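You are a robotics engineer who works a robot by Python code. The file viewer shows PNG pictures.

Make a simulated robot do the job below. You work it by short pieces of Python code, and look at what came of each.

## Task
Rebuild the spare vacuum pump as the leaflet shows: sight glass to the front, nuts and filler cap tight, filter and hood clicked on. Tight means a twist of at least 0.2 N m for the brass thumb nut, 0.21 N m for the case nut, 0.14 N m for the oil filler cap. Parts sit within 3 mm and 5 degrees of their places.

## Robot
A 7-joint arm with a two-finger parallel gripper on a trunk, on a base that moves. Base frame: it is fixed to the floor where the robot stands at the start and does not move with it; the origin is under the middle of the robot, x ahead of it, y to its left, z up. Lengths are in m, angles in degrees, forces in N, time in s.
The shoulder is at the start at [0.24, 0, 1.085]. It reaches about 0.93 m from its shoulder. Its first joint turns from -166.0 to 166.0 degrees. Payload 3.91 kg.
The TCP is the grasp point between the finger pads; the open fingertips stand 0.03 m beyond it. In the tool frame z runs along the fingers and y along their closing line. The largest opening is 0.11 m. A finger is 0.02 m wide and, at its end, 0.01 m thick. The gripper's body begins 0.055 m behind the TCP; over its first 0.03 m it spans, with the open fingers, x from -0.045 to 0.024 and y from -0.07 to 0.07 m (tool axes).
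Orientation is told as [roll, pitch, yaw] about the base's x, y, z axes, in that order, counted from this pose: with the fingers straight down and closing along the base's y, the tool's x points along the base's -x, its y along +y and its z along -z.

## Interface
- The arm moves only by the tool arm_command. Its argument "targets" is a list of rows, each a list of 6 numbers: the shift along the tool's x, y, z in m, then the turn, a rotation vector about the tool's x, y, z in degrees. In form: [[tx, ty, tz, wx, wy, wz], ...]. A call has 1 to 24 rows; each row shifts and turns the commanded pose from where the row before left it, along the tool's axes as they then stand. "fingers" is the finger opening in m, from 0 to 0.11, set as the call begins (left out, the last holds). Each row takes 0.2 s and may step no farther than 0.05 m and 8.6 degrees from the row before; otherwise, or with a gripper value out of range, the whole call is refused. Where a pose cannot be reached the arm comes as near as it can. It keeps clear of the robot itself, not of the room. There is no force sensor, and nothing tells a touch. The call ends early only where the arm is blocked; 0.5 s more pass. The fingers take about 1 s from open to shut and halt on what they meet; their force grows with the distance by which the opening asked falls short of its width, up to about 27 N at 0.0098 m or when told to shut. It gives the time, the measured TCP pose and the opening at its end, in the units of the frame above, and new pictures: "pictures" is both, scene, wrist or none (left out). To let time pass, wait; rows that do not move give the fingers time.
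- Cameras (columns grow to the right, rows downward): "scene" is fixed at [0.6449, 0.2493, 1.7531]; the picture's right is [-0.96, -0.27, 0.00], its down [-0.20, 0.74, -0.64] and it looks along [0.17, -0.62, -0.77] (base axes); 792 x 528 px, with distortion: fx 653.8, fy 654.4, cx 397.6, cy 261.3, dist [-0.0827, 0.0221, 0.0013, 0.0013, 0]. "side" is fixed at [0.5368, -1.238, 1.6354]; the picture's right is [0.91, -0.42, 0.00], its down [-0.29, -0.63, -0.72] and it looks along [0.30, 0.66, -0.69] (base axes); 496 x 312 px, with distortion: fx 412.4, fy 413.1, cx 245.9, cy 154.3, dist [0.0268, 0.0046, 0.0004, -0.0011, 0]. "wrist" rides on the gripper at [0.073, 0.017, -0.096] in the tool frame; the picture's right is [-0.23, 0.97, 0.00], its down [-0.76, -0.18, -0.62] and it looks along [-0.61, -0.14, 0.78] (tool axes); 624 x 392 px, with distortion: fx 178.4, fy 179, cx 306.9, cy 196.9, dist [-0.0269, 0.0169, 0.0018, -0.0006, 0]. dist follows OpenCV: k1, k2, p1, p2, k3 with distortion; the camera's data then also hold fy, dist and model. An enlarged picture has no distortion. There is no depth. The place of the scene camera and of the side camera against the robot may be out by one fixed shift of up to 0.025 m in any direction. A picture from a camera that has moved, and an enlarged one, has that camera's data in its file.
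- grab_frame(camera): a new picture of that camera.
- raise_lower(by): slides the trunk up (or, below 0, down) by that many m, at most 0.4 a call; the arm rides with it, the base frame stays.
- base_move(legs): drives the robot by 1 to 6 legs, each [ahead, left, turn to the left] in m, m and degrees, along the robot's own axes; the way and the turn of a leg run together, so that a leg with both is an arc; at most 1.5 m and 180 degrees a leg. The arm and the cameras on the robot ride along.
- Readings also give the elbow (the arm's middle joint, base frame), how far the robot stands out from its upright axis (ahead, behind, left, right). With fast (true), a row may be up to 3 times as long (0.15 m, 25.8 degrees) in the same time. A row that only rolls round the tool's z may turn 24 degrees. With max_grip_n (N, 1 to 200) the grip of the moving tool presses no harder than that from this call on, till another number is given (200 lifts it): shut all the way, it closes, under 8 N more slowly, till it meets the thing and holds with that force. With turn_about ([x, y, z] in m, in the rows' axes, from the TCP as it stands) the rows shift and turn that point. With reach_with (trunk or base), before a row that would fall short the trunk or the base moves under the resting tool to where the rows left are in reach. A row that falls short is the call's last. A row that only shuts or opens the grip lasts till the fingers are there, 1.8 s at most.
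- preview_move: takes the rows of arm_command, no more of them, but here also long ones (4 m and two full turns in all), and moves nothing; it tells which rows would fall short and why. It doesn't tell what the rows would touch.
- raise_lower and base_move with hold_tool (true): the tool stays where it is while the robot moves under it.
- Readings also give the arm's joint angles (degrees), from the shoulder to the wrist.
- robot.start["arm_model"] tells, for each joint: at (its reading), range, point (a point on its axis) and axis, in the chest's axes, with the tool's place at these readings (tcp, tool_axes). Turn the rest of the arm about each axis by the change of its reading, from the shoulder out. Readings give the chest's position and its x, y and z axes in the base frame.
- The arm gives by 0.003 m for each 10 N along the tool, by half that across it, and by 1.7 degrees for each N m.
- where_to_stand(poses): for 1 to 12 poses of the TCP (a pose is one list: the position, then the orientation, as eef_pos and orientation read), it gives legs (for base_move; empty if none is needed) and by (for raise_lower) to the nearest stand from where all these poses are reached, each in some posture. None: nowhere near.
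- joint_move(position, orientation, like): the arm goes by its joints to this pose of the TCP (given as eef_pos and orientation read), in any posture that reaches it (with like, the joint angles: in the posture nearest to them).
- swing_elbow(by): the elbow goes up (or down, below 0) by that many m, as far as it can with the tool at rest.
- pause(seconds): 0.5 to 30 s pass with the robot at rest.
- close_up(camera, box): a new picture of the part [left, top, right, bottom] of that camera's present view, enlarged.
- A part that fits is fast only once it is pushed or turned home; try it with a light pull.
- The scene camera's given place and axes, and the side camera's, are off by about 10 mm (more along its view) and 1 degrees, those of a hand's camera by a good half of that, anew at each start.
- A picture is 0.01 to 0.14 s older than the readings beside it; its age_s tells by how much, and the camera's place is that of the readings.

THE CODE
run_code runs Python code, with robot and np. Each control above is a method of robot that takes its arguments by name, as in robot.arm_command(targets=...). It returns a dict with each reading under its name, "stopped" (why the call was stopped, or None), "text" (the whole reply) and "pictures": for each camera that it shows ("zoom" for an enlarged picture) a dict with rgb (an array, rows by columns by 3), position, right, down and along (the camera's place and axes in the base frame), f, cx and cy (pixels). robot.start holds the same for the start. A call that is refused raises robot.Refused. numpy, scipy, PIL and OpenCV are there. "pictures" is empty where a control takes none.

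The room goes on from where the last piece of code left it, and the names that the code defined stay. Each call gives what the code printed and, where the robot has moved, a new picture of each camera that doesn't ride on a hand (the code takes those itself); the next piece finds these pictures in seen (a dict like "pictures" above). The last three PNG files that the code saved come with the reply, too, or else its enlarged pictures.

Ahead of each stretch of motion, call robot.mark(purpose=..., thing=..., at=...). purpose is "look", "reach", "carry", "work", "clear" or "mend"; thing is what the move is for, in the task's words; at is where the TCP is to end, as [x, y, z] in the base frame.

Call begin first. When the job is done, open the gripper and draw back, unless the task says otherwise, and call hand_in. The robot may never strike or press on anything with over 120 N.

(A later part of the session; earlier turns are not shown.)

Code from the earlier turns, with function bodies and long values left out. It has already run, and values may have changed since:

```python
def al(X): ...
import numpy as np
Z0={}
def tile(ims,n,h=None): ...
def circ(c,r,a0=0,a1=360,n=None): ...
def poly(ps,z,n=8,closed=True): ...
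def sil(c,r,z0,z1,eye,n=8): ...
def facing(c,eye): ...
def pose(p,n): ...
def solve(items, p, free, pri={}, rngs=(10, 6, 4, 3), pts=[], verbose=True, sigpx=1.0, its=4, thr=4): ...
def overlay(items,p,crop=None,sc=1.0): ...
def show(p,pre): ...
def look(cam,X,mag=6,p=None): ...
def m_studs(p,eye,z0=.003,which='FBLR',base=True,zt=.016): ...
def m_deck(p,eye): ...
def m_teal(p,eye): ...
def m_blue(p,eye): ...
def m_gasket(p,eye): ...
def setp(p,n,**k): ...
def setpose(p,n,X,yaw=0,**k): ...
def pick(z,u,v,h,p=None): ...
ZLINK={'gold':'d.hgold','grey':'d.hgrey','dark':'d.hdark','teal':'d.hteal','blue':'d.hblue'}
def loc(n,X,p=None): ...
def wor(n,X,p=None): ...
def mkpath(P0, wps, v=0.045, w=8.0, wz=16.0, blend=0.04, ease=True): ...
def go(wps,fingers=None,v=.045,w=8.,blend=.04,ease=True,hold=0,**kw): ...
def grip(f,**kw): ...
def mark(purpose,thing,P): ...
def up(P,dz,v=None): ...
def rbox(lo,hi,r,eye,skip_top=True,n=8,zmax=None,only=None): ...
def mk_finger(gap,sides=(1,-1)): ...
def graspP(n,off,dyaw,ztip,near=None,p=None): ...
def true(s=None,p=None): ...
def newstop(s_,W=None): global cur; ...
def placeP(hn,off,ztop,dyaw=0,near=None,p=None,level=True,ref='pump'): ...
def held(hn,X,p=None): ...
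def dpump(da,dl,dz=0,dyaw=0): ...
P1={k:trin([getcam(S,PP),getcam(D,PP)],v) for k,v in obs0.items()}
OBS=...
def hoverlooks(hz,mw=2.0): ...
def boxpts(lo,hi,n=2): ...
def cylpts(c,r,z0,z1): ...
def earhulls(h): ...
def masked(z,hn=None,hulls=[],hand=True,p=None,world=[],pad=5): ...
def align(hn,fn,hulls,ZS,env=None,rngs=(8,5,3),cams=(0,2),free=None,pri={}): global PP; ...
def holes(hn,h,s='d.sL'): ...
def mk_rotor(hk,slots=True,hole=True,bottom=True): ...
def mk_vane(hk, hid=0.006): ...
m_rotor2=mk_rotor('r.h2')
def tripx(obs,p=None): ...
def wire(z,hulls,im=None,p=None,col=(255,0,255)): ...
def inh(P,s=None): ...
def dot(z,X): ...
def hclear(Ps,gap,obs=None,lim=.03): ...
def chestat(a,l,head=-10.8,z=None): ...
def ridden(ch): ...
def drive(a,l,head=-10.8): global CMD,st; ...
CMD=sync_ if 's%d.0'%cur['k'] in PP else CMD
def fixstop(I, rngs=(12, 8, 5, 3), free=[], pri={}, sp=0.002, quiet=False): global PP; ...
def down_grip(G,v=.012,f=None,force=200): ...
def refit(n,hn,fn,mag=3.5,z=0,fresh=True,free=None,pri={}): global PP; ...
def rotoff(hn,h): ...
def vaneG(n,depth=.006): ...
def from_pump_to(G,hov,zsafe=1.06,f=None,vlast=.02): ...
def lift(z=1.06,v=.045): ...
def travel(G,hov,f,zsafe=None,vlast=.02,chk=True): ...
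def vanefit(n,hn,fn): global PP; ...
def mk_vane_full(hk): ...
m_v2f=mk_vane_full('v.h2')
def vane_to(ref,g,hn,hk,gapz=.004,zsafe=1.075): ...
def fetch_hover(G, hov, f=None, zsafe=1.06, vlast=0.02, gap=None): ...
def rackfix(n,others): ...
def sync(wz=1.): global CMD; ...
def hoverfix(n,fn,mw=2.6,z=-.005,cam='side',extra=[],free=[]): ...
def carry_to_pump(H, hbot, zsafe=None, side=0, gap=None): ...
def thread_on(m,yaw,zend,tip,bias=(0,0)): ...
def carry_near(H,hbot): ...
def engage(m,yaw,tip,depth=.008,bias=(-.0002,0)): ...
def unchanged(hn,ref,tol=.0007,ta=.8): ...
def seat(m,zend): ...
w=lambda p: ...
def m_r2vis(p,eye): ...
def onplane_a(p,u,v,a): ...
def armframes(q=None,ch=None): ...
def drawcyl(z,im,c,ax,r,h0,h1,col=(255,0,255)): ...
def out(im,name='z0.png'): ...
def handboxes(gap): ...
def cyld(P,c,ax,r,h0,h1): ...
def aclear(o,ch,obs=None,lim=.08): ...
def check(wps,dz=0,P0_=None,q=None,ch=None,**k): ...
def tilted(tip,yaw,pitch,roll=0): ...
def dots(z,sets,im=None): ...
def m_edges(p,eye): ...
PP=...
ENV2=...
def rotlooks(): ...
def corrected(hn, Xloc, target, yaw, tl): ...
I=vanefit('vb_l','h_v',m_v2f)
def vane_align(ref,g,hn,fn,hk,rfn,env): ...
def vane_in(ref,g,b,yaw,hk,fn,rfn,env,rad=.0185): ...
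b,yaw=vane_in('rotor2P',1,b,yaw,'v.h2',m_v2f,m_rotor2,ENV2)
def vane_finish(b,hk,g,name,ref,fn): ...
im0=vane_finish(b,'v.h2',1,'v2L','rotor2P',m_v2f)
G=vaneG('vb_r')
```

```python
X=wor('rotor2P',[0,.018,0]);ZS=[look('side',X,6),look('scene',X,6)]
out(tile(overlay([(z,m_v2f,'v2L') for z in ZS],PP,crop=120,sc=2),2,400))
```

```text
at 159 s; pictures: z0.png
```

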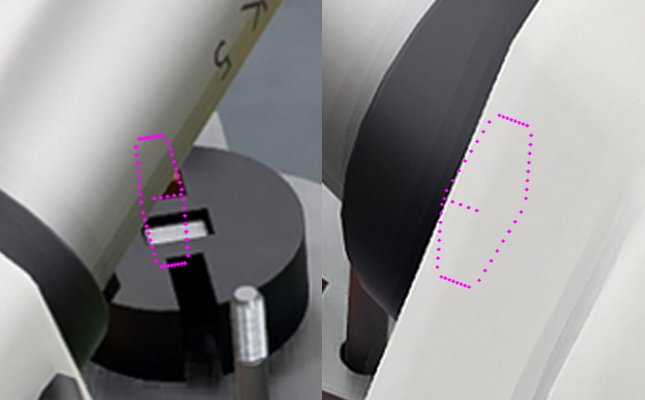

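```python
sync(.5);G=vaneG('vb_r',.0050)
down_grip(G,.008,force=12)
I=vanefit('vb_r','h_v',m_v2f)
assert .004<cur['gap']<.007
mark('carry','brown vane',placeP('h_v',(0,-.0186),.007,0,level=False,ref='rotor2P'))
vane_to('rotor2P',-1,'h_v','v.h2',zsafe=1.07)
b,yaw=vane_align('rotor2P',-1,'h_v',m_v2f,'v.h2',m_rotor2,ENV2)
X=wor('rotor2P',[0,.018,0]);ZS=[look('side',X,6),look('scene',X,6)]
out(tile(overlay([(z,m_v2f,'v2L') for z in ZS],PP,crop=120,sc=2),2,400),'z1.png')
```

```text
sync mm [ 0.3  1.7 -0.3]
t=161.1 stopped: None | meas [ 0.6464 -0.6555  0.8272] [-0.29  0.01 78.92] | meas-cmd mm [ 0.1 -1.9 -1. ] [-0.29  0.01 -0.1 ] | gap 0.0055 | q [20.5, 92.4, 110.4, 111.7, 95.7, 70.3, -42.1] | chest [0.5034, -0.1946, 1.1551]
fit 16:0.16 | pts 
h_v x=0.0008 y=-0.0000 z=-0.0249 yaw=-90.00 rx=0.00 ry=0.00
arm {'studs': (0.059, 'fore2')}
  err 0.0000 qmin [-20.  93.  76. 113.  68.  71. -42.] qmax [ 20. 109. 110. 134.  95.  89. -23.] end [-19. 103.  85. 134.  78.  84. -24.]
hand clearance {'studs': (0.0133, 'tip-1'), 'shaft': (0.0191, 'tip+1')}
t=164.5 stopped: None | meas [ 0.7751 -0.5089  1.004 ] [-0.26  0.06 78.87] | meas-cmd mm [-0.6 -2.9 -0. ] [-0.26  0.06 -0.26] | gap 0.0056 | q [-18.7, 101.8, 85.2, 133.7, 78.4, 85.4, -24.4] | chest [0.5034, -0.1946, 1.1548]
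fit 8:0.12 17:0.53 112:0.32 94:0.62 38:0.47 38:1.03 | pts 
s84 0=-0.0006 1=-0.0020 2=-0.0000 3=-0.0020 4=-0.0024 5=-0.0041
vane bottom in rotor frame [ -0.06 -20.69   3.95] yaw -0.24
at 165 s; pictures: scene, side, z0.png, z1.png
```

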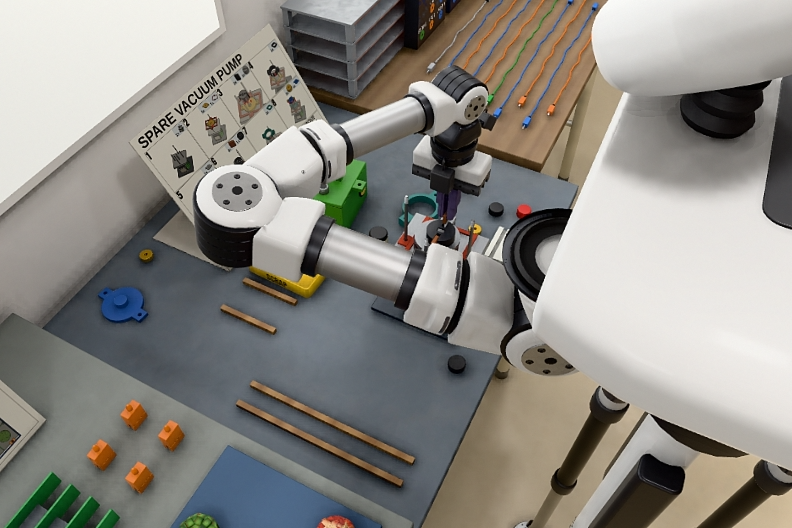

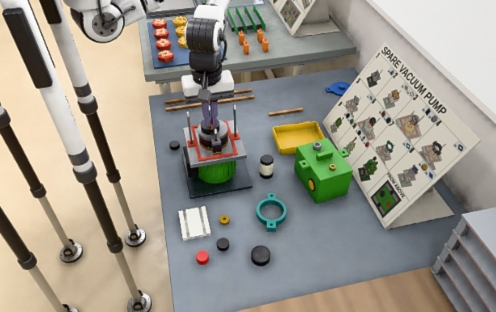

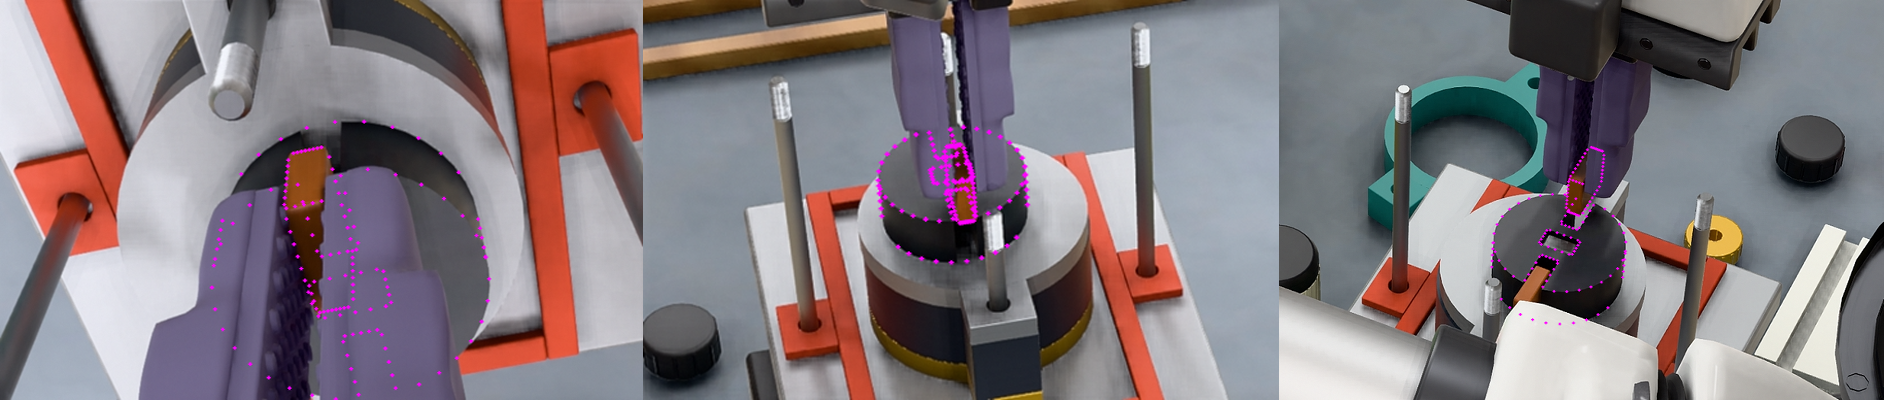

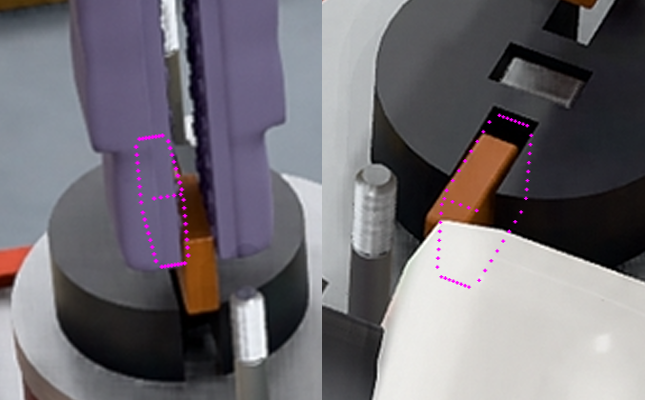

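```python
X=held('h_v',[0,0,-.01]);zs_=[masked(look(c,X,6),pad=1) for c in('wrist','side','scene')]
p=solve([(z,m_v2f,'h_v') for z in zs_],PP,['h_v.x','h_v.z'],rngs=(5,3));show(p,'h_v');PP=p
b=loc('rotor2P',held('h_v',[0,0,-.017]));print(b)
b,yaw=vane_in('rotor2P',-1,b,yaw,'v.h2',m_v2f,m_rotor2,ENV2,rad=.0187)
```

```text
fit 16:0.26 21:0.41 19:0.30 | pts 
h_v x=0.0007 y=-0.0000 z=-0.0251 yaw=-90.00 rx=0.00 ry=0.00
[-0.0001 -0.0208  0.0038]
sync mm [-0.6 -2.  -0. ]
t=165.5 stopped: None | meas [ 0.7755 -0.5061  1.0006] [-0.12 -0.09 79.34] | meas-cmd mm [-0.  -0.2 -1.1] [-0.12 -0.09 -0.02] | gap 0.0056 | q [-18.9, 101.7, 85.7, 134.0, 78.8, 85.1, -24.9] | chest [0.5033, -0.1946, 1.1548]
fit 8:0.26 15:0.70 111:0.35 92:0.74 37:0.37 40:0.79 | pts 
s85 0=-0.0002 1=-0.0005 2=-0.0007 3=0.0005 4=-0.0013 5=0.0001
vane bottom in rotor frame [ -0.19 -19.13   0.85] yaw 0.25
sync mm [-0.2 -0.5 -0.7]
t=166.2 stopped: None | meas [ 0.776  -0.508   0.9953] [-0.14 -0.04 79.35] | meas-cmd mm [ 0.4 -1.9 -0.9] [-0.14 -0.04 -0.01] | gap 0.0056 | q [-18.8, 101.4, 86.4, 134.1, 79.5, 84.7, -25.0] | chest [0.5034, -0.1946, 1.1548]
fit 2:0.09 16:0.41 105:0.32 93:0.65 38:0.35 38:0.64 | pts 
s86 0=-0.0002 1=-0.0004 2=-0.0001 3=-0.0002 4=-0.0013 5=0.0005
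vane bottom in rotor frame [ -0.14 -19.14  -4.09] yaw 0.27
at 166 s; pictures: scene, side, z0.png
```

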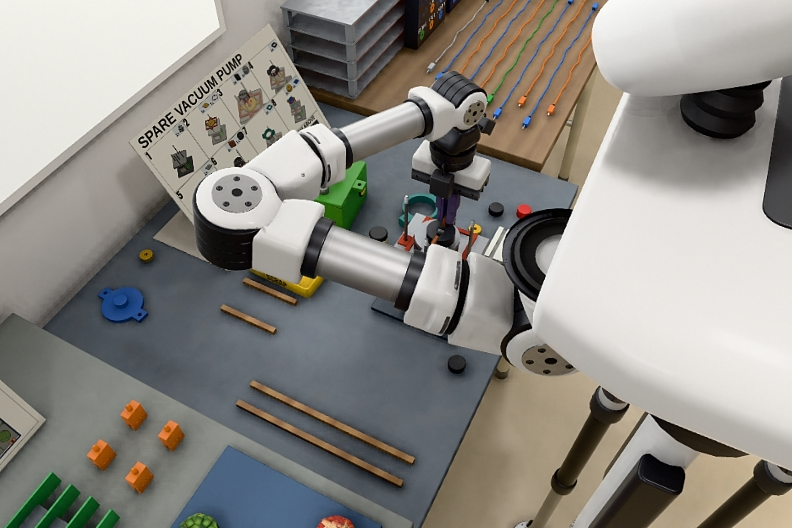

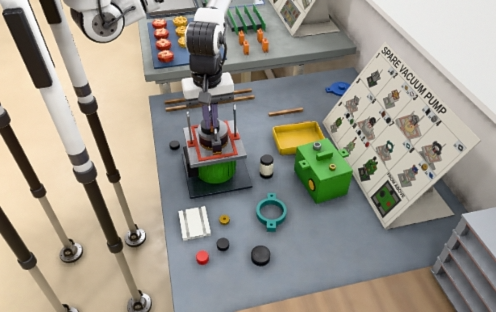

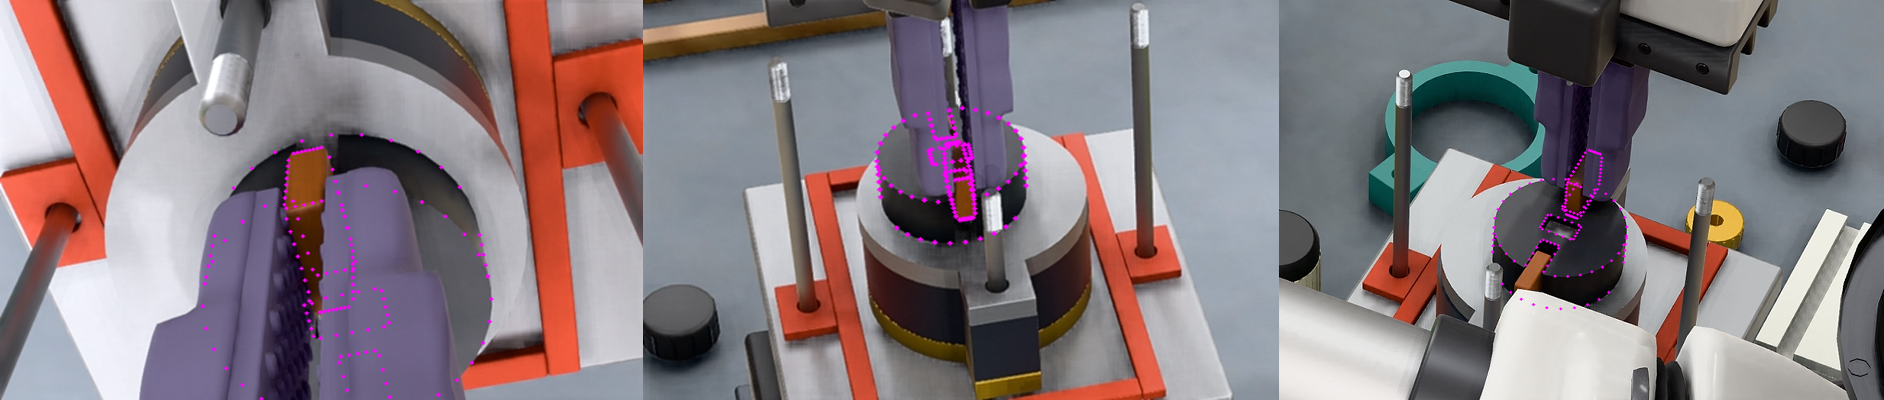

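```python
sync();go([CMD+dpump(0,.0006,-(b[2]+.017-(.03+PP['h_v.z'])-.0006))],v=.004)
mark('clear','brown vane',np.r_[CMD[:2],1.03]);grip(.018)
setpose(PP,'v2R',wor('rotor2P',[0,-.0186,-.0003]),PP['rotor2P.yaw'],rx=0,ry=0);setpose(PP,'v2L',wor('rotor2P',[0,.0226,-.0003]),PP['rotor2P.yaw'],rx=0,ry=0)
X=wor('rotor2P',[0,0,0]);ZS=[look('wrist',X,4),look('side',X,6),look('scene',X,6)]
out(tile(overlay([(z,m_v2f,n) for z in ZS for n in('v2L','v2R')],PP,crop=60,sc=2),3,450))
```

```text
sync mm [-0.2 -0.4 -0.1]
t=166.9 stopped: None | meas [ 0.776  -0.5065  0.9884] [-0.15 -0.03 79.35] | meas-cmd mm [ 0.5 -0.7 -0.4] [-0.15 -0.03 -0.02] | gap 0.0056 | q [-18.9, 101.0, 87.6, 134.4, 80.6, 84.2, -25.2] | chest [0.5034, -0.1946, 1.1548]
t=167.7 stopped: None | meas [ 0.7759 -0.5065  0.9885] [-0.16 -0.02 79.34] | meas-cmd mm [ 0.3 -0.7 -0.2] [-0.16 -0.02 -0.02] | gap 0.0185 | q [-18.9, 101.0, 87.5, 134.4, 80.6, 84.2, -25.2] | chest [0.5034, -0.1946, 1.1548]
at 168 s; pictures: scene, side, z0.png
```

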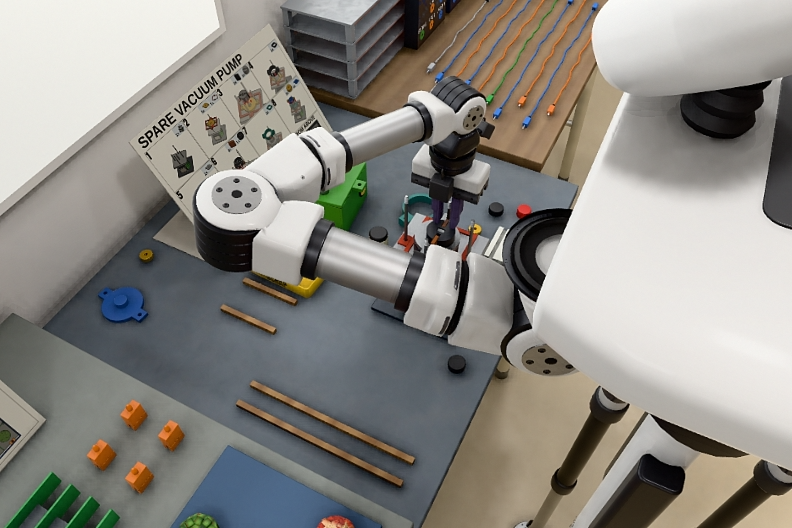

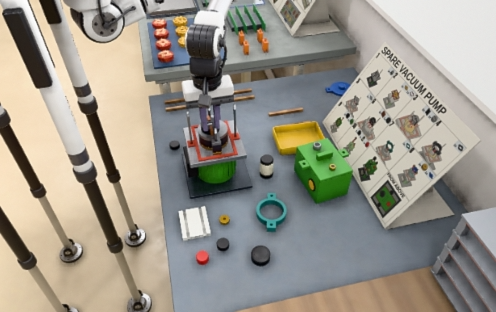

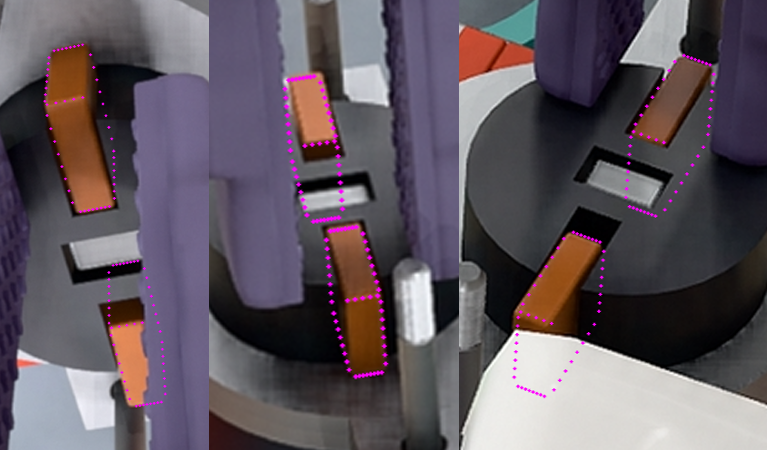

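```python
def RP(a,l,ztip): return np.r_[wor('rotor2P',[a,l,ztip+.03]),CMD[3:]]
aS=loc('rotor2P',wor('pump',[0,.046,0]))[0];print(aS)
mark('mend','brown vane',RP(aS+.0035,.038,-.011))
wps=[up(CMD,.006,.004),np.r_[RP(aS,.0,.007),.015],np.r_[RP(aS,.046,.007),.015],np.r_[RP(aS+.0035,.046,-.011),.007]]
hclear(mkpath(CMD,wps,v=.002,blend=.005),.0185,['studs']);go(wps,blend=.005)
ZS=[look('wrist',wor('rotor2P',[0,.02,0]),4.5),look('wrist',wor('rotor2P',[0,0,-.01]),2.2),look('side',wor('rotor2P',[0,.02,0]),6),look('scene',wor('rotor2P',[0,.02,0]),6)]
c=wor('rotor2P',[0,0,0]);rot=[cylpts(c,.0245,c[2],c[2]-.0175)]
fixstop([(masked(z),m_rotor2,'rotor2P') for z in ZS[:2]]+[(masked(ZS[1],world=rot),f,n) for f,n in ENV2]+[(ZS[2],mk_finger(cur['gap']),'h_f',.4)])
print(np.round(1e3*loc('rotor2P',true()[:3]),1))
out(tile([overlay([(z,m_v2f,'v2L')],PP)[0] for z in (ZS[0],ZS[2],ZS[3])],3,400))
```

```text
0.005911585108073286
hand clearance {'studs': (0.0027, 'tip+1')}
t=170.0 stopped: None | meas [ 0.7979 -0.4444  0.9775] [-0.11  0.02 79.41] | meas-cmd mm [ 0.6 -0.8  0.4] [-0.11  0.02  0.05] | gap 0.0185 | q [-31.7, 99.8, 88.1, 141.3, 82.5, 83.7, -19.2] | chest [0.5033, -0.1945, 1.1548]
fit 51:0.38 94:0.24 95:0.48 78:0.68 41:0.25 46:0.41 | pts 
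[ 9.9 46.2 19.2]
at 170 s; pictures: scene, side, z0.png
```

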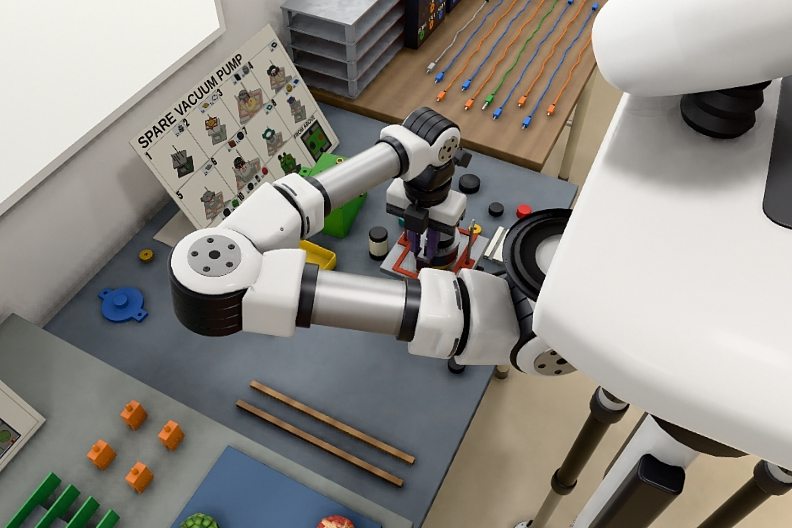

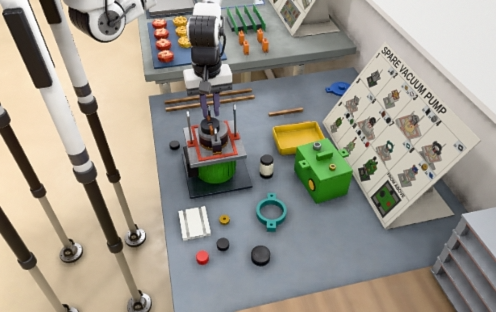

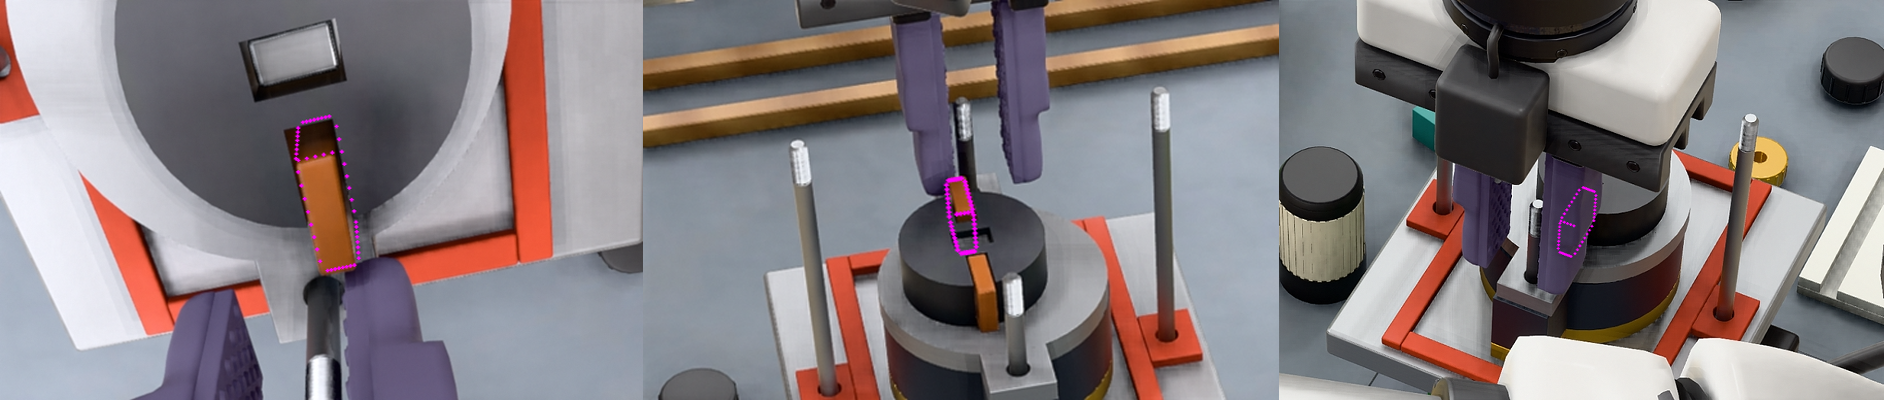

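```python
sync();go([RP(.0102,.0378,-.011)],v=.002,ease=False)
ZS=[look('wrist',wor('rotor2P',[0,.0,0]),4),look('side',wor('rotor2P',[0,.0,0]),6)]
setpose(PP,'v2L',wor('rotor2P',[0,.0186,-.0003]),PP['rotor2P.yaw'],rx=0,ry=0)
def m_vtop(p,eye): t,L=p['v.t']/2,p['v.L']/2;return poly([(t,L),(-t,L),(-t,-L),(t,-L)],0,6)
fixstop([(masked(ZS[0]),m_rotor2,'rotor2P')]+[(masked(z),m_vtop,n) for z in ZS for n in('v2L','v2R')]+[(ZS[1],mk_finger(cur['gap']),'h_f',.4)],free=['v2L.x','v2L.y','v2R.x','v2R.y'],rngs=(6,4,3))
for n in('v2L','v2R'): print(n,np.round(1e3*loc('rotor2P',wor(n,[0,0,0])),1),np.round(1e3*loc('pump',wor(n,[0,0,0])),1))
out(tile(overlay([(z,m_vtop,n) for z in ZS for n in('v2L','v2R')],PP,crop=80,sc=2),3,450))
```

```text
sync mm [0.6 0.1 0.2]
t=171.1 stopped: None | meas [ 0.7963 -0.4526  0.9778] [-0.15 -0.09 79.37] | meas-cmd mm [-0.2 -0.8  0.7] [-0.15 -0.09  0.01] | gap 0.0185 | q [-30.2, 99.9, 88.1, 140.4, 82.4, 83.7, -19.9] | chest [0.5034, -0.1946, 1.1548]
fit 91:0.21 17:0.31 18:0.72 9:0.08 24:0.43 39:0.79 | pts 
v2L [ 0.2 18.5 -0.3] [-5.6 18.9 60.2]
v2R [ -0.  -18.1  -0.3] [ -5.8 -17.7  60.2]
at 171 s; pictures: scene, side, z0.png
```

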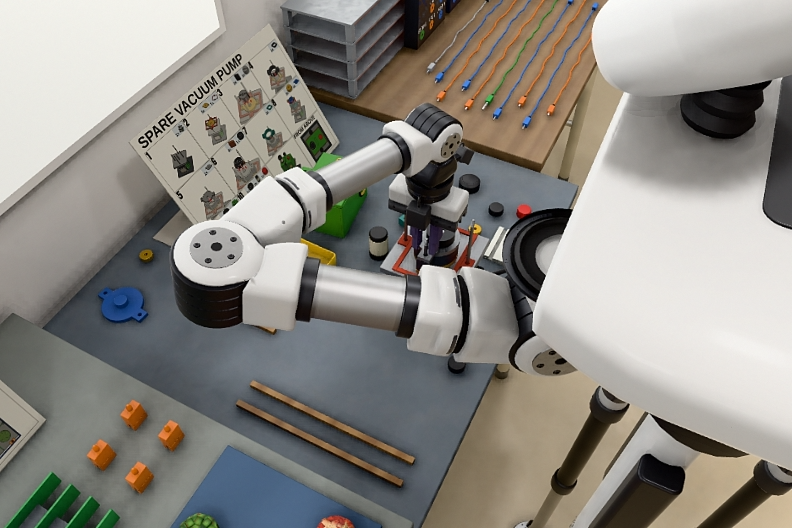

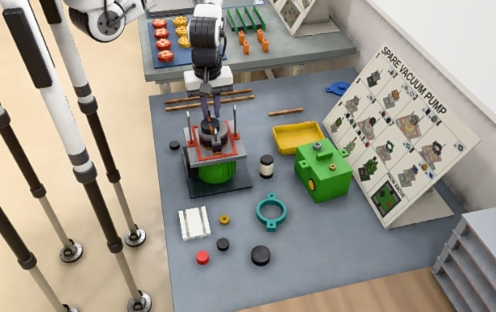

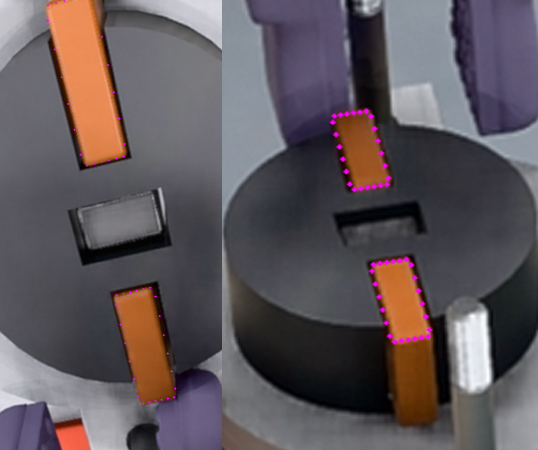

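```python
src=open('models.py').read()+'''
def m_case(p,eye,bottom=True,ears=True):
    a,b,h=p['c.a'],p['c.b'],p['c.h'];o=[];ew,L=p['c.ew'],p['c.eL'];ez=p['c.ez']
    o+=rbox([-a,-b,-h],[a,b,0],.0006,eye,skip_top=False,n=12)
    for g in(1,-1):
        o.append(circ([g*p['d.sF'],0,ez],p['c.rh'],n=12));o+=poly([(g*(a+.002),ew),(g*L,ew),(g*L,-ew),(g*(a+.002),-ew)],ez,5,False)
    o+=rbox([-p['c.ha'],-p['c.hb'],-.002],[p['c.ha'],p['c.hb'],p['c.hh']],.001,eye,skip_top=False,n=6)
    return o+m_ports(p,eye)
def m_ports(p,eye,which='fo'):
    o=[]
    for k in which:
        c=(p['c.%sx'%k],p['c.%sy'%k]);r=p['c.%sr'%k];h=p['c.%sh'%k];f=facing(c,eye)
        o+=[circ([*c,h],p['c.%si'%k],n=12),circ([*c,0],r,f-70,f+70,8)]+sil(c,r,.001,h-.003,eye,4)
    return o
def mk_cyl(n,hole=False,bottom=True,top=True):
    def f(p,eye):
        r,h,bv=p[n+'.r'],p[n+'.h'],p.get(n+'.bv',.0005);fa=facing((0,0),eye);o=sil((0,0),r,-h+.001,-bv-.0005,eye,6)
        if top: o.append(circ([0,0,-bv*.3],r-bv*.3,fa+105,fa+255,12))
        if bottom: o.append(circ([0,0,-h],p.get(n+'.rb',r),fa-65,fa+65,10))
        if hole: o.append(circ([0,0,0],p[n+'.ri'],n=10))
        return o
    return f
'''
open('models.py','w').write(src);exec(src)
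setp(PP,'c',a=.048,b=.066,h=.092,ew=.012,eL=.068,ez=0,rh=.0038,ha=.022,hb=.005,hh=.016,fx=0,fy=.0405,fr=.010,fh=.013,fi=.006,ox=0,oy=-.0405,oi=.0045,oh=.011);PP['c.or']=.007
m_=(P1['case_f']+P1['case_b'])/2;d=P1['case_b']-P1['case_f'];setpose(PP,'case',m_,np.degrees(np.arctan2(d[1],d[0])));ZLINK['case']='c.h'
I=[(Z0['case'][c],m_case,'case') for c in('scene','side')];CD=[k for k in PP if k.startswith('c.')]
p=solve(I,PP,['case.x','case.y','case.yaw']+CD,{k:(PP[k],.002) for k in CD},rngs=(10,7,5,3));show(p,'c');show(p,'case')
setp(p,'bn',r=.012,h=.0125,ri=.003);setp(p,'cn',r=.014,h=.017,bv=.001);setp(p,'rc',r=.0135,h=.016,bv=.001);setp(p,'fi',r=.0155,h=.061,bv=.002);setp(p,'ho',r=.020,h=.021,bv=.005)
CY={'bnut1':'bn','bnut2':'bn','cnut1':'cn','cnut2':'cn','red':'rc','filter':'fi','hood':'ho'}
z=Z0['bnut2']['scene'];P1['bnut2']=pick(Z0['rotor1']['scene'],115*1.31,61*1.31,PP['table.z']+.0135)
I2=[]
for n,t in CY.items():
    setpose(p,n,P1[n],0);ZLINK[n]=t+'.h'
    for c in('scene','side'):
        if (n,c) not in(('bnut2','side'),('bnut1','scene')): I2.append((Z0[n][c],mk_cyl(t,t=='bn'),n))
fr=sum([[n+'.x',n+'.y'] for n in CY],[])+[t+k for t in set(CY.values()) for k in('.r','.h')]+['bn.ri']
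p=solve(I2,p,fr,rngs=(8,5,3))
for t in set(CY.values()): show(p,t)
for n in CY: print(n,al(wor(n,[0,0,0],p)))
out(tile(overlay(I,p,crop=20,sc=2),2,560),'z0.png');out(tile(overlay(I2,p,crop=25,sc=3),6,260),'z1.png')
```

```text
fit 217:0.20 205:0.18 | pts 
c a=0.0467 b=0.0657 h=0.0913 ew=0.0119 eL=0.0676 ez=0.0003 rh=0.0038 ha=0.0211 hb=0.0065 hh=0.0173 fx=0.0001 fy=0.0398 fr=0.0108 fh=0.0135 fi=0.0069 ox=0.0001 oy=-0.0420 oi=0.0049 oh=0.0105 or=0.0078
case x=1.0293 y=-0.6416 z=0.8729 yaw=-3.35
fit 44:0.24 44:0.26 34:0.92 33:0.08 34:0.77 34:0.17 34:0.37 34:0.47 23:0.55 30:0.77 34:0.26 34:0.18 | pts 
bn r=0.0125 h=0.0100 ri=0.0034
fi r=0.0172 h=0.0608 bv=0.0020
rc r=0.0140 h=0.0172 bv=0.0010
cn r=0.0149 h=0.0183 bv=0.0010
ho r=0.0223 h=0.0207 bv=0.0050
bnut1 [ 0.8517 -0.5051  0.791 ]
bnut2 [ 1.3969 -0.1628  0.791 ]
cnut1 [ 0.8335 -0.5789  0.7994]
cnut2 [ 0.7622 -0.208   0.7994]
red [ 0.7809 -0.6008  0.7983]
filter [ 0.9969 -0.375   0.8418]
hood [ 0.9123 -0.6273  0.8018]
at 171 s; pictures: z0.png, z1.png
```

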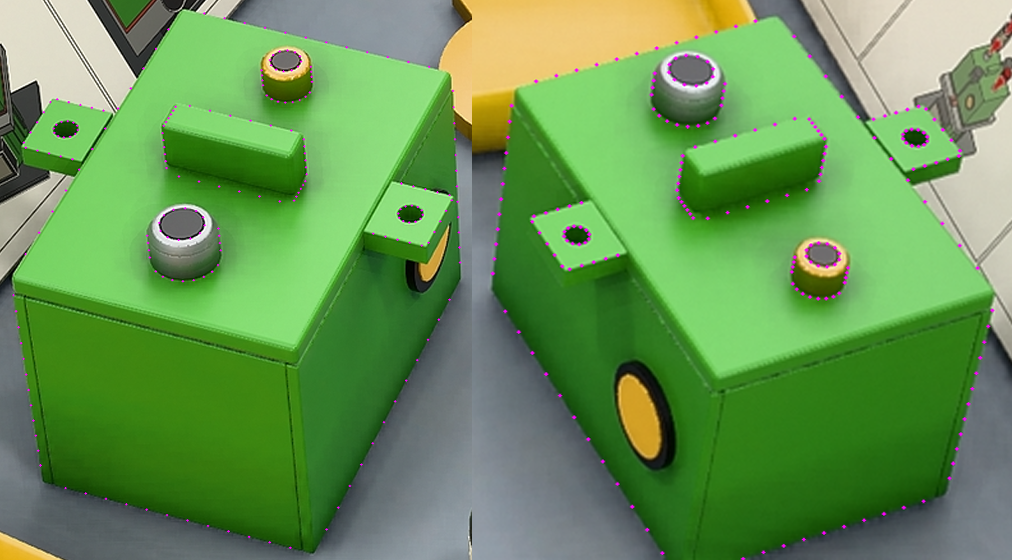

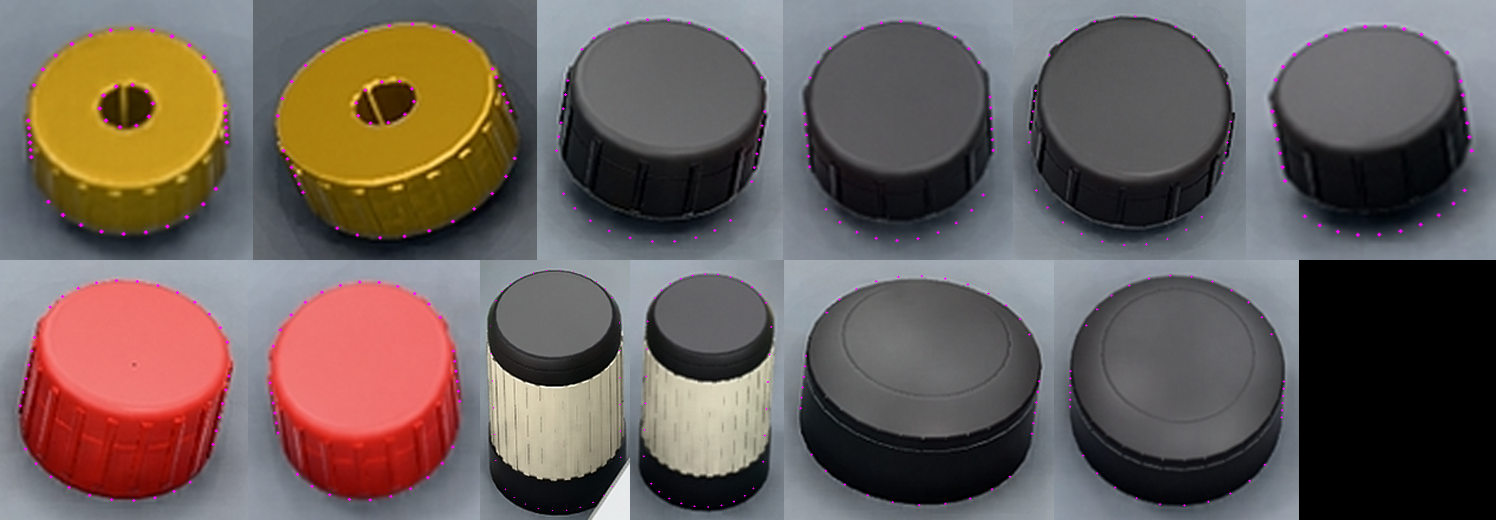

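```python
PP=p
def casepts(n):
    P=np.vstack([boxpts([-.047,-.066,-.09],[.047,.066,0],14),boxpts([-.068,-.012,-.006],[.068,.012,0],10),boxpts([-.021,-.05,0],[.021,.05,.017],6)]);t,R=pose(PP,n);return P@R.T+t
OBS['case']=casepts('case');c=wor('filter',[0,0,0]);OBS['filter']=np.vstack([cylpts(c,.0172,c[2]-d,c[2]-d-.005) for d in np.arange(0,.06,.01)])
a=RP(.008,.042,-.008);b=a.copy();b[2]=1.06
mark('clear','brown vane',b)
go([np.r_[a,.004],b],blend=.004,quiet=True)
G=graspP('teal',(0,0),-90+42,PP['table.z']+.0178-.011,near=14);hclear([G],.095)
mark('reach','teal stator ring',G)
travel(G,.024,.093)
ZP=hoverfix('teal',m_teal)
```

```text
hand clearance {}
arm {'studs': (0.055, 'fore2')}
  err 0.0000 qmin [-30.  84.  75.  93.  69.  80. -13.] qmax [  4. 104. 100. 136.  96.  94.  57.] end [  4.  84. 100.  93.  96.  80.  57.]
hand clearance {'studs': (0.0203, 'tip-1')}
t=175.6 stopped: None | meas [ 0.8589 -0.6846  0.8415] [ 0.    0.02 14.67] | meas-cmd mm [ 0.4  0.1 -0.4] [0.   0.02 0.16] | gap 0.093 | q [4.5, 83.6, 100.1, 92.4, 96.9, 80.2, 56.8] | chest [0.5026, -0.1943, 1.1586]
fit 110:0.15 46:0.34 | pts 
s92 0=-0.0005 1=0.0015 2=0.0007 3=0.0003 4=0.0005 5=0.0030
at 176 s; pictures: scene, side, z0.png
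```

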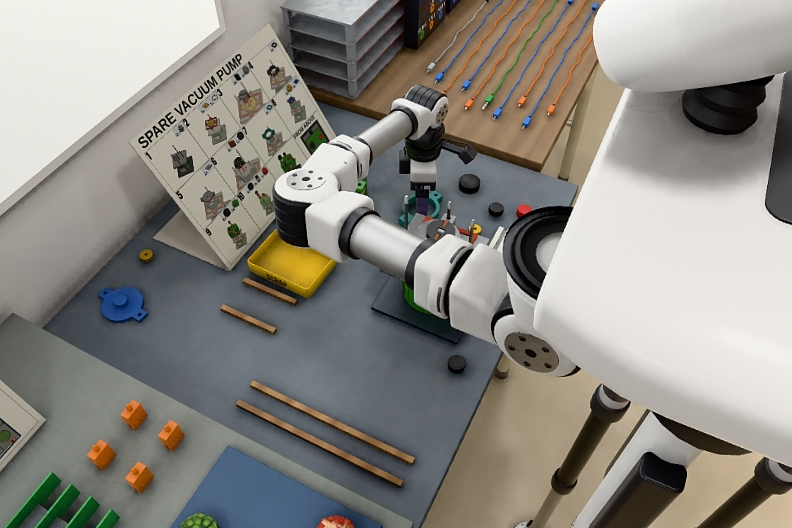

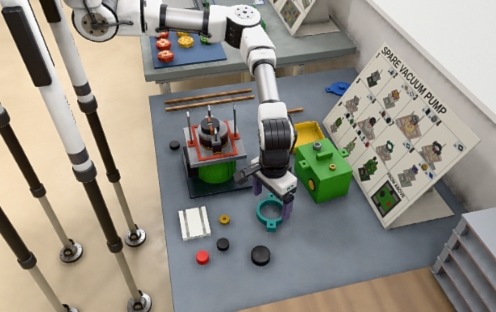

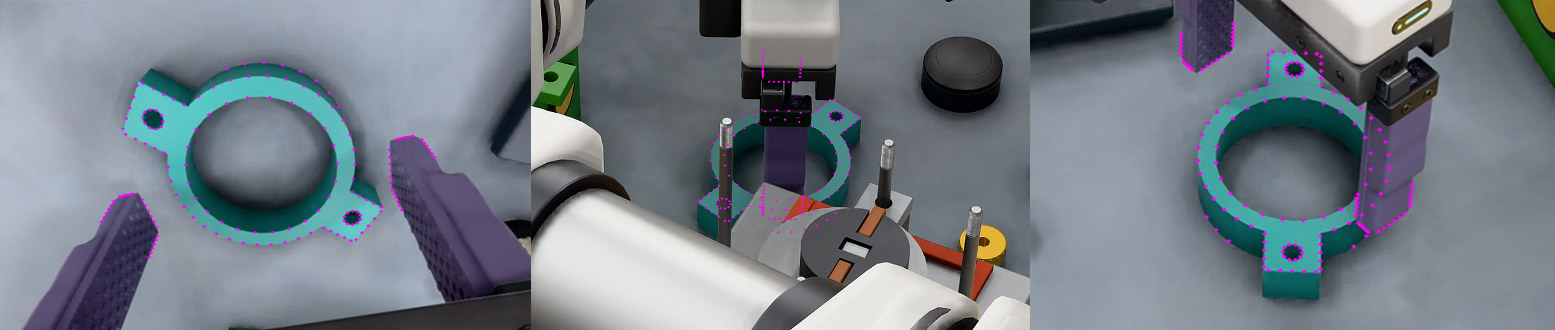

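```python
sync(.3);G=graspP('teal',(0,0),-90+42,PP['table.z']+.0178-.011,near=14)
down_grip(G)
I=refit('teal','h_teal',m_teal,2.2,-.004)
assert .073<cur['gap']<.077 and abs(PP['h_teal.y'])<.001
H=placeP('h_teal',(0,0),PP['d.hL']+.0178+.005,90,level=False,near=31);print(H)
mark('carry','teal stator ring',placeP('h_teal',(0,0),.061,90,level=False,near=31))
carry_near(H,.038)
ZS=hoverlooks(.095)
ENV3=[(lambda p,e:m_studs(p,e,.045,'LR',base=False)+m_studs(p,e,.007,'FB',base=False)+m_deck(p,e),'pump'),(m_gasket,'gasketP')]
I=align('h_teal',m_teal,earhulls(.0178),ZS,ENV3);m,yaw=holes('h_teal',.0178)
out(tile(overlay([(ZS[i],f,n) for i in(0,1,2) for f,n in((m_teal,'h_teal'),ENV3[0])],PP),3,400))
```

```text
sync mm [-0.5  1.5  0.2]
t=178.1 stopped: None | meas [ 0.8585 -0.6873  0.8185] [-0.06  0.15 14.42] | meas-cmd mm [ 0.  -2.5  0.7] [-0.06  0.15 -0.09] | gap 0.0758 | q [5.2, 81.9, 101.9, 90.7, 98.5, 78.3, 57.5] | chest [0.5027, -0.1944, 1.1586]
fit 92:0.12 | pts 
h_teal x=0.0007 y=-0.0002 z=-0.0199 yaw=48.06 rx=-0.02 ry=0.06
[ 0.7844 -0.4886  1.0218  0.      0.     30.9709]
arm {'studs': (0.048, 'fore2'), 'deck': (0.08, 'link')}
  err 0.0000 qmin [-23.  83.  75.  92.  72.  79.  25.] qmax [  5. 101. 101. 135.  98.  95.  57.] end [-23.  98.  81. 135.  78.  91.  25.]
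hand clearance {'studs': (0.0206, 'tip-1')}
t=181.2 stopped: None | meas [ 0.7847 -0.4926  1.0215] [ 0.25 -0.18 30.68] | meas-cmd mm [ 0.3 -3.9 -0.3] [ 0.25 -0.18 -0.29] | gap 0.0758 | q [-22.0, 98.2, 80.1, 134.7, 77.1, 91.4, 25.3] | chest [0.504, -0.1934, 1.1546]
fit 92:0.20 77:0.19 56:0.39 59:0.55 43:0.52 | pts 
h_teal x=0.0006 y=-0.0003 z=-0.0199 yaw=48.09 rx=0.11 ry=-0.19
s95 0=0.0002 1=-0.0015 2=-0.0003 3=0.0025 4=0.0017 5=-0.0020
holes [ 0.42 44.41 86.5 ] [  0.3  -47.29  86.  ] yaw err -0.08 tilt a,l [ 0.23 -0.32]
at 181 s; pictures: scene, side, z0.png
```

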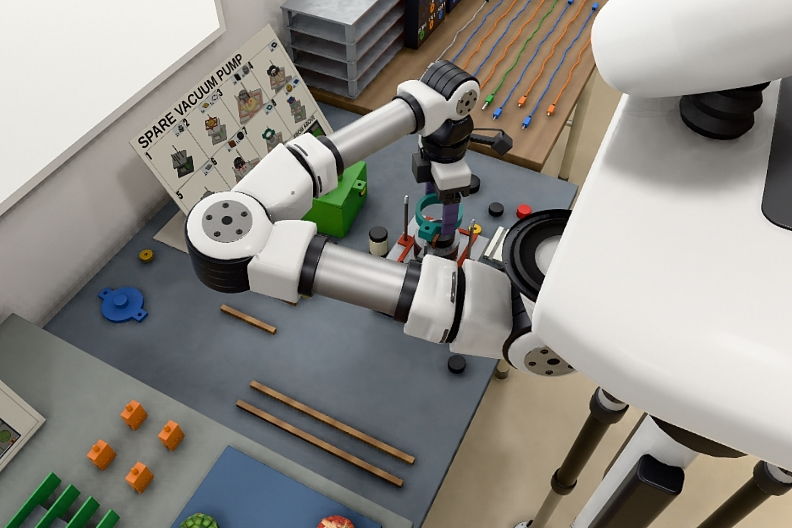

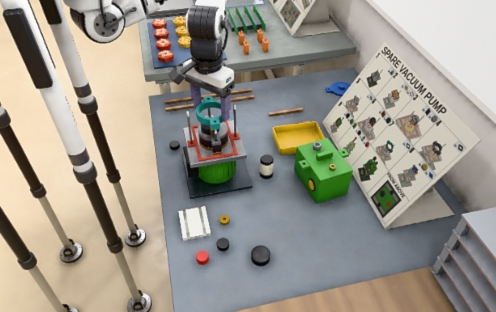

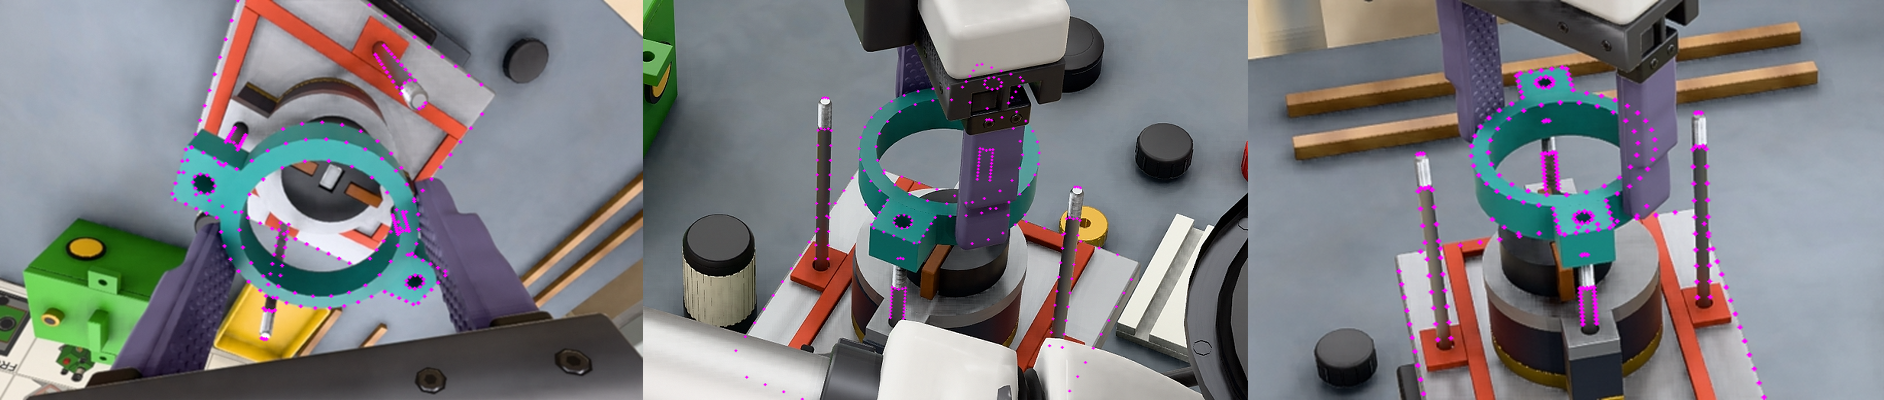

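```python
ref=dict(PP);thread_on(m,yaw,.0645,PP['d.hL'],(-.0003,.0002))
def tealcheck():
    global ZS,m,yaw
    ZS=hoverlooks(.075,2.2);align('h_teal',m_teal,earhulls(.0178),ZS,ENV3);m,yaw=holes('h_teal',.0178);return unchanged('h_teal',ref)
if tealcheck() and m[2]<.066:
    sync();H=CMD+dpump(-.0003-m[0],.0003-m[1],0,-yaw);go([up(H,-.002,.002),up(H,-.009,.003)],blend=0,ease=False)
    if tealcheck() and m[2]<.057:
        sync();go([up(CMD,-(m[2]-.043),.005)]);tealcheck()
out(tile(overlay([(ZS[i],m_teal,'h_teal') for i in(0,2)],PP),3,400))
```

```text
sync mm [ 0.2 -1.5 -0.3]
t=182.9 stopped: None | meas [ 0.7838 -0.4897  0.9991] [ 0.21 -0.19 30.7 ] | meas-cmd mm [-0.4 -1.3 -0.6] [ 0.21 -0.19 -0.34] | gap 0.0758 | q [-22.3, 96.9, 83.4, 135.8, 80.4, 89.8, 25.0] | chest [0.5039, -0.1933, 1.1546]
fit 93:0.15 73:0.26 45:0.37 47:0.62 43:0.42 | pts 
h_teal x=0.0006 y=-0.0002 z=-0.0198 yaw=48.01 rx=-0.00 ry=-0.08
s96 0=-0.0001 1=0.0001 2=0.0005 3=0.0024 4=0.0015 5=-0.0028
holes [-0.28 46.17 65.13] [ -0.49 -45.53  64.81] yaw err -0.13 tilt a,l [ 0.11 -0.2 ]
in-hand change [0.0001 0.     0.     0.0849 0.1094 0.1105] True
sync mm [-0.1  0.1  0.5]
t=184.0 stopped: None | meas [ 0.7843 -0.4889  0.9906] [ 0.35 -0.14 31.12] | meas-cmd mm [ 0.1 -0.5 -0.7] [ 0.35 -0.14 -0.07] | gap 0.0758 | q [-22.3, 96.4, 84.8, 136.0, 81.7, 89.2, 24.4] | chest [0.5039, -0.1933, 1.1546]
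fit 93:0.17 72:0.20 50:0.34 45:0.65 44:0.37 | pts 
h_teal x=0.0006 y=-0.0002 z=-0.0199 yaw=48.02 rx=0.02 ry=-0.05
s97 0=0.0001 1=0.0004 2=0.0002 3=0.0030 4=0.0018 5=0.0012
holes [-0.56 46.63 56.27] [ -0.18 -45.07  55.95] yaw err 0.24 tilt a,l [ 0.15 -0.2 ]
in-hand change [0.     0.0001 0.     0.0725 0.0887 0.142 ] True
sync mm [0.1 0.4 0.2]
t=185.1 stopped: None | meas [ 0.7845 -0.4895  0.9781] [ 0.3  -0.14 31.14] | meas-cmd mm [ 0.2 -1.6 -0.1] [ 0.3  -0.14 -0.04] | gap 0.0758 | q [-22.2, 95.7, 86.9, 136.2, 83.7, 88.3, 24.3] | chest [0.5039, -0.1933, 1.1546]
fit 88:0.23 72:0.21 49:0.26 37:0.70 44:0.38 | pts 
h_teal x=0.0006 y=-0.0002 z=-0.0197 yaw=48.11 rx=0.02 ry=0.01
s98 0=0.0003 1=-0.0002 2=0.0003 3=0.0025 4=0.0018 5=0.0012
holes [-0.31 46.42 43.51] [  0.21 -45.28  43.33] yaw err 0.33 tilt a,l [ 0.15 -0.11]
in-hand change [0.     0.0001 0.0001 0.013  0.0848 0.2033] True
at 185 s; pictures: scene, side, z0.png
```

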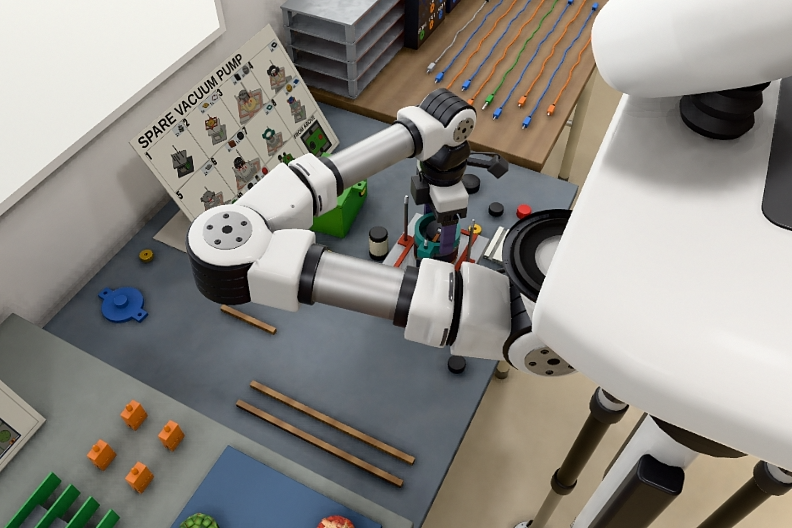

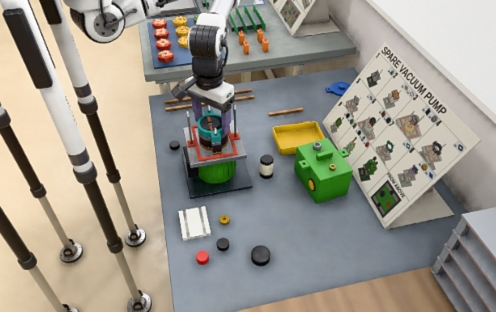

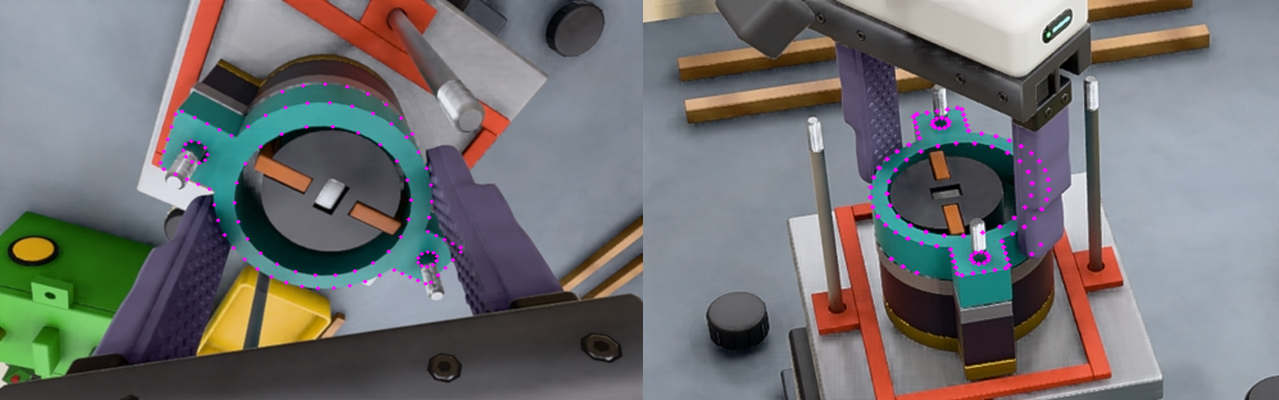

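```python
mark('clear','teal stator ring',np.r_[CMD[:2],1.06])
grip(.090)
setpose(PP,'tealP',wor('pump',[0,.0004,.061]),PP['pump.yaw']+90,rx=0,ry=0)
def blueG():
    c=wor('blue',[0,0,.0035]);return tilted(c,-5,-12)
G=blueG();mark('reach','blue end cover',G)
lift(1.06)
m_=CMD*.4+G*.6;m_[2]=1.06;b=up(G,.12);b[:2]+=(CMD[:2]-G[:2])*.04;wps=[m_,b,up(G,.05),up(G,.022,.02)]
check(wps);hclear(mkpath(CMD,wps,v=.008,blend=.05),.09)
go(wps,fingers=.044,blend=.05)
ZP=hoverfix('blue',m_blue,2.4,0)
p=solve([(masked(ZP[0]),m_blue,'blue')],PP,['d.eblue','d.hk','d.rk'],rngs=(4,3));print(p['d.eblue'],p['d.hk'],p['d.rk'])
```

```text
t=185.9 stopped: None | meas [ 0.7845 -0.4896  0.9782] [ 0.23 -0.08 31.14] | meas-cmd mm [ 0.2 -1.7 -0.1] [ 0.23 -0.08 -0.04] | gap 0.0895 | q [-22.3, 95.6, 86.9, 136.2, 83.8, 88.2, 24.3] | chest [0.5037, -0.1933, 1.1547]
arm {'board': (0.027, 'link')}
  err 0.0000 qmin [-41.  79.  75.  47.  72.  73.  31.] qmax [-25. 100.  89. 133. 104. 101. 153.] end [-27.  79.  89.  47. 104.  73. 153.]
hand clearance {'studs': (0.0239, 'tip-1'), 'board': (0.0275, 'box')}
t=190.7 stopped: None | meas [ 1.3194 -0.306   0.8438] [  0.16 -11.82  -4.96] | meas-cmd mm [ 0.4 -1.7  0.1] [0.16 0.18 0.04] | gap 0.0443 | q [-25.9, 81.0, 93.8, 45.6, 99.5, 70.4, 152.8] | chest [0.5038, -0.195, 1.1627]
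fit 91:0.32 48:0.34 | pts 
s101 0=-0.0013 1=-0.0011 2=0.0009 3=0.0029 4=0.0028 5=0.0008
fit 91:0.30 | pts 
6.438310228581257e-05 0.010980006629844516 0.011903659855914862
at 191 s; pictures: scene, side, z0.png
```

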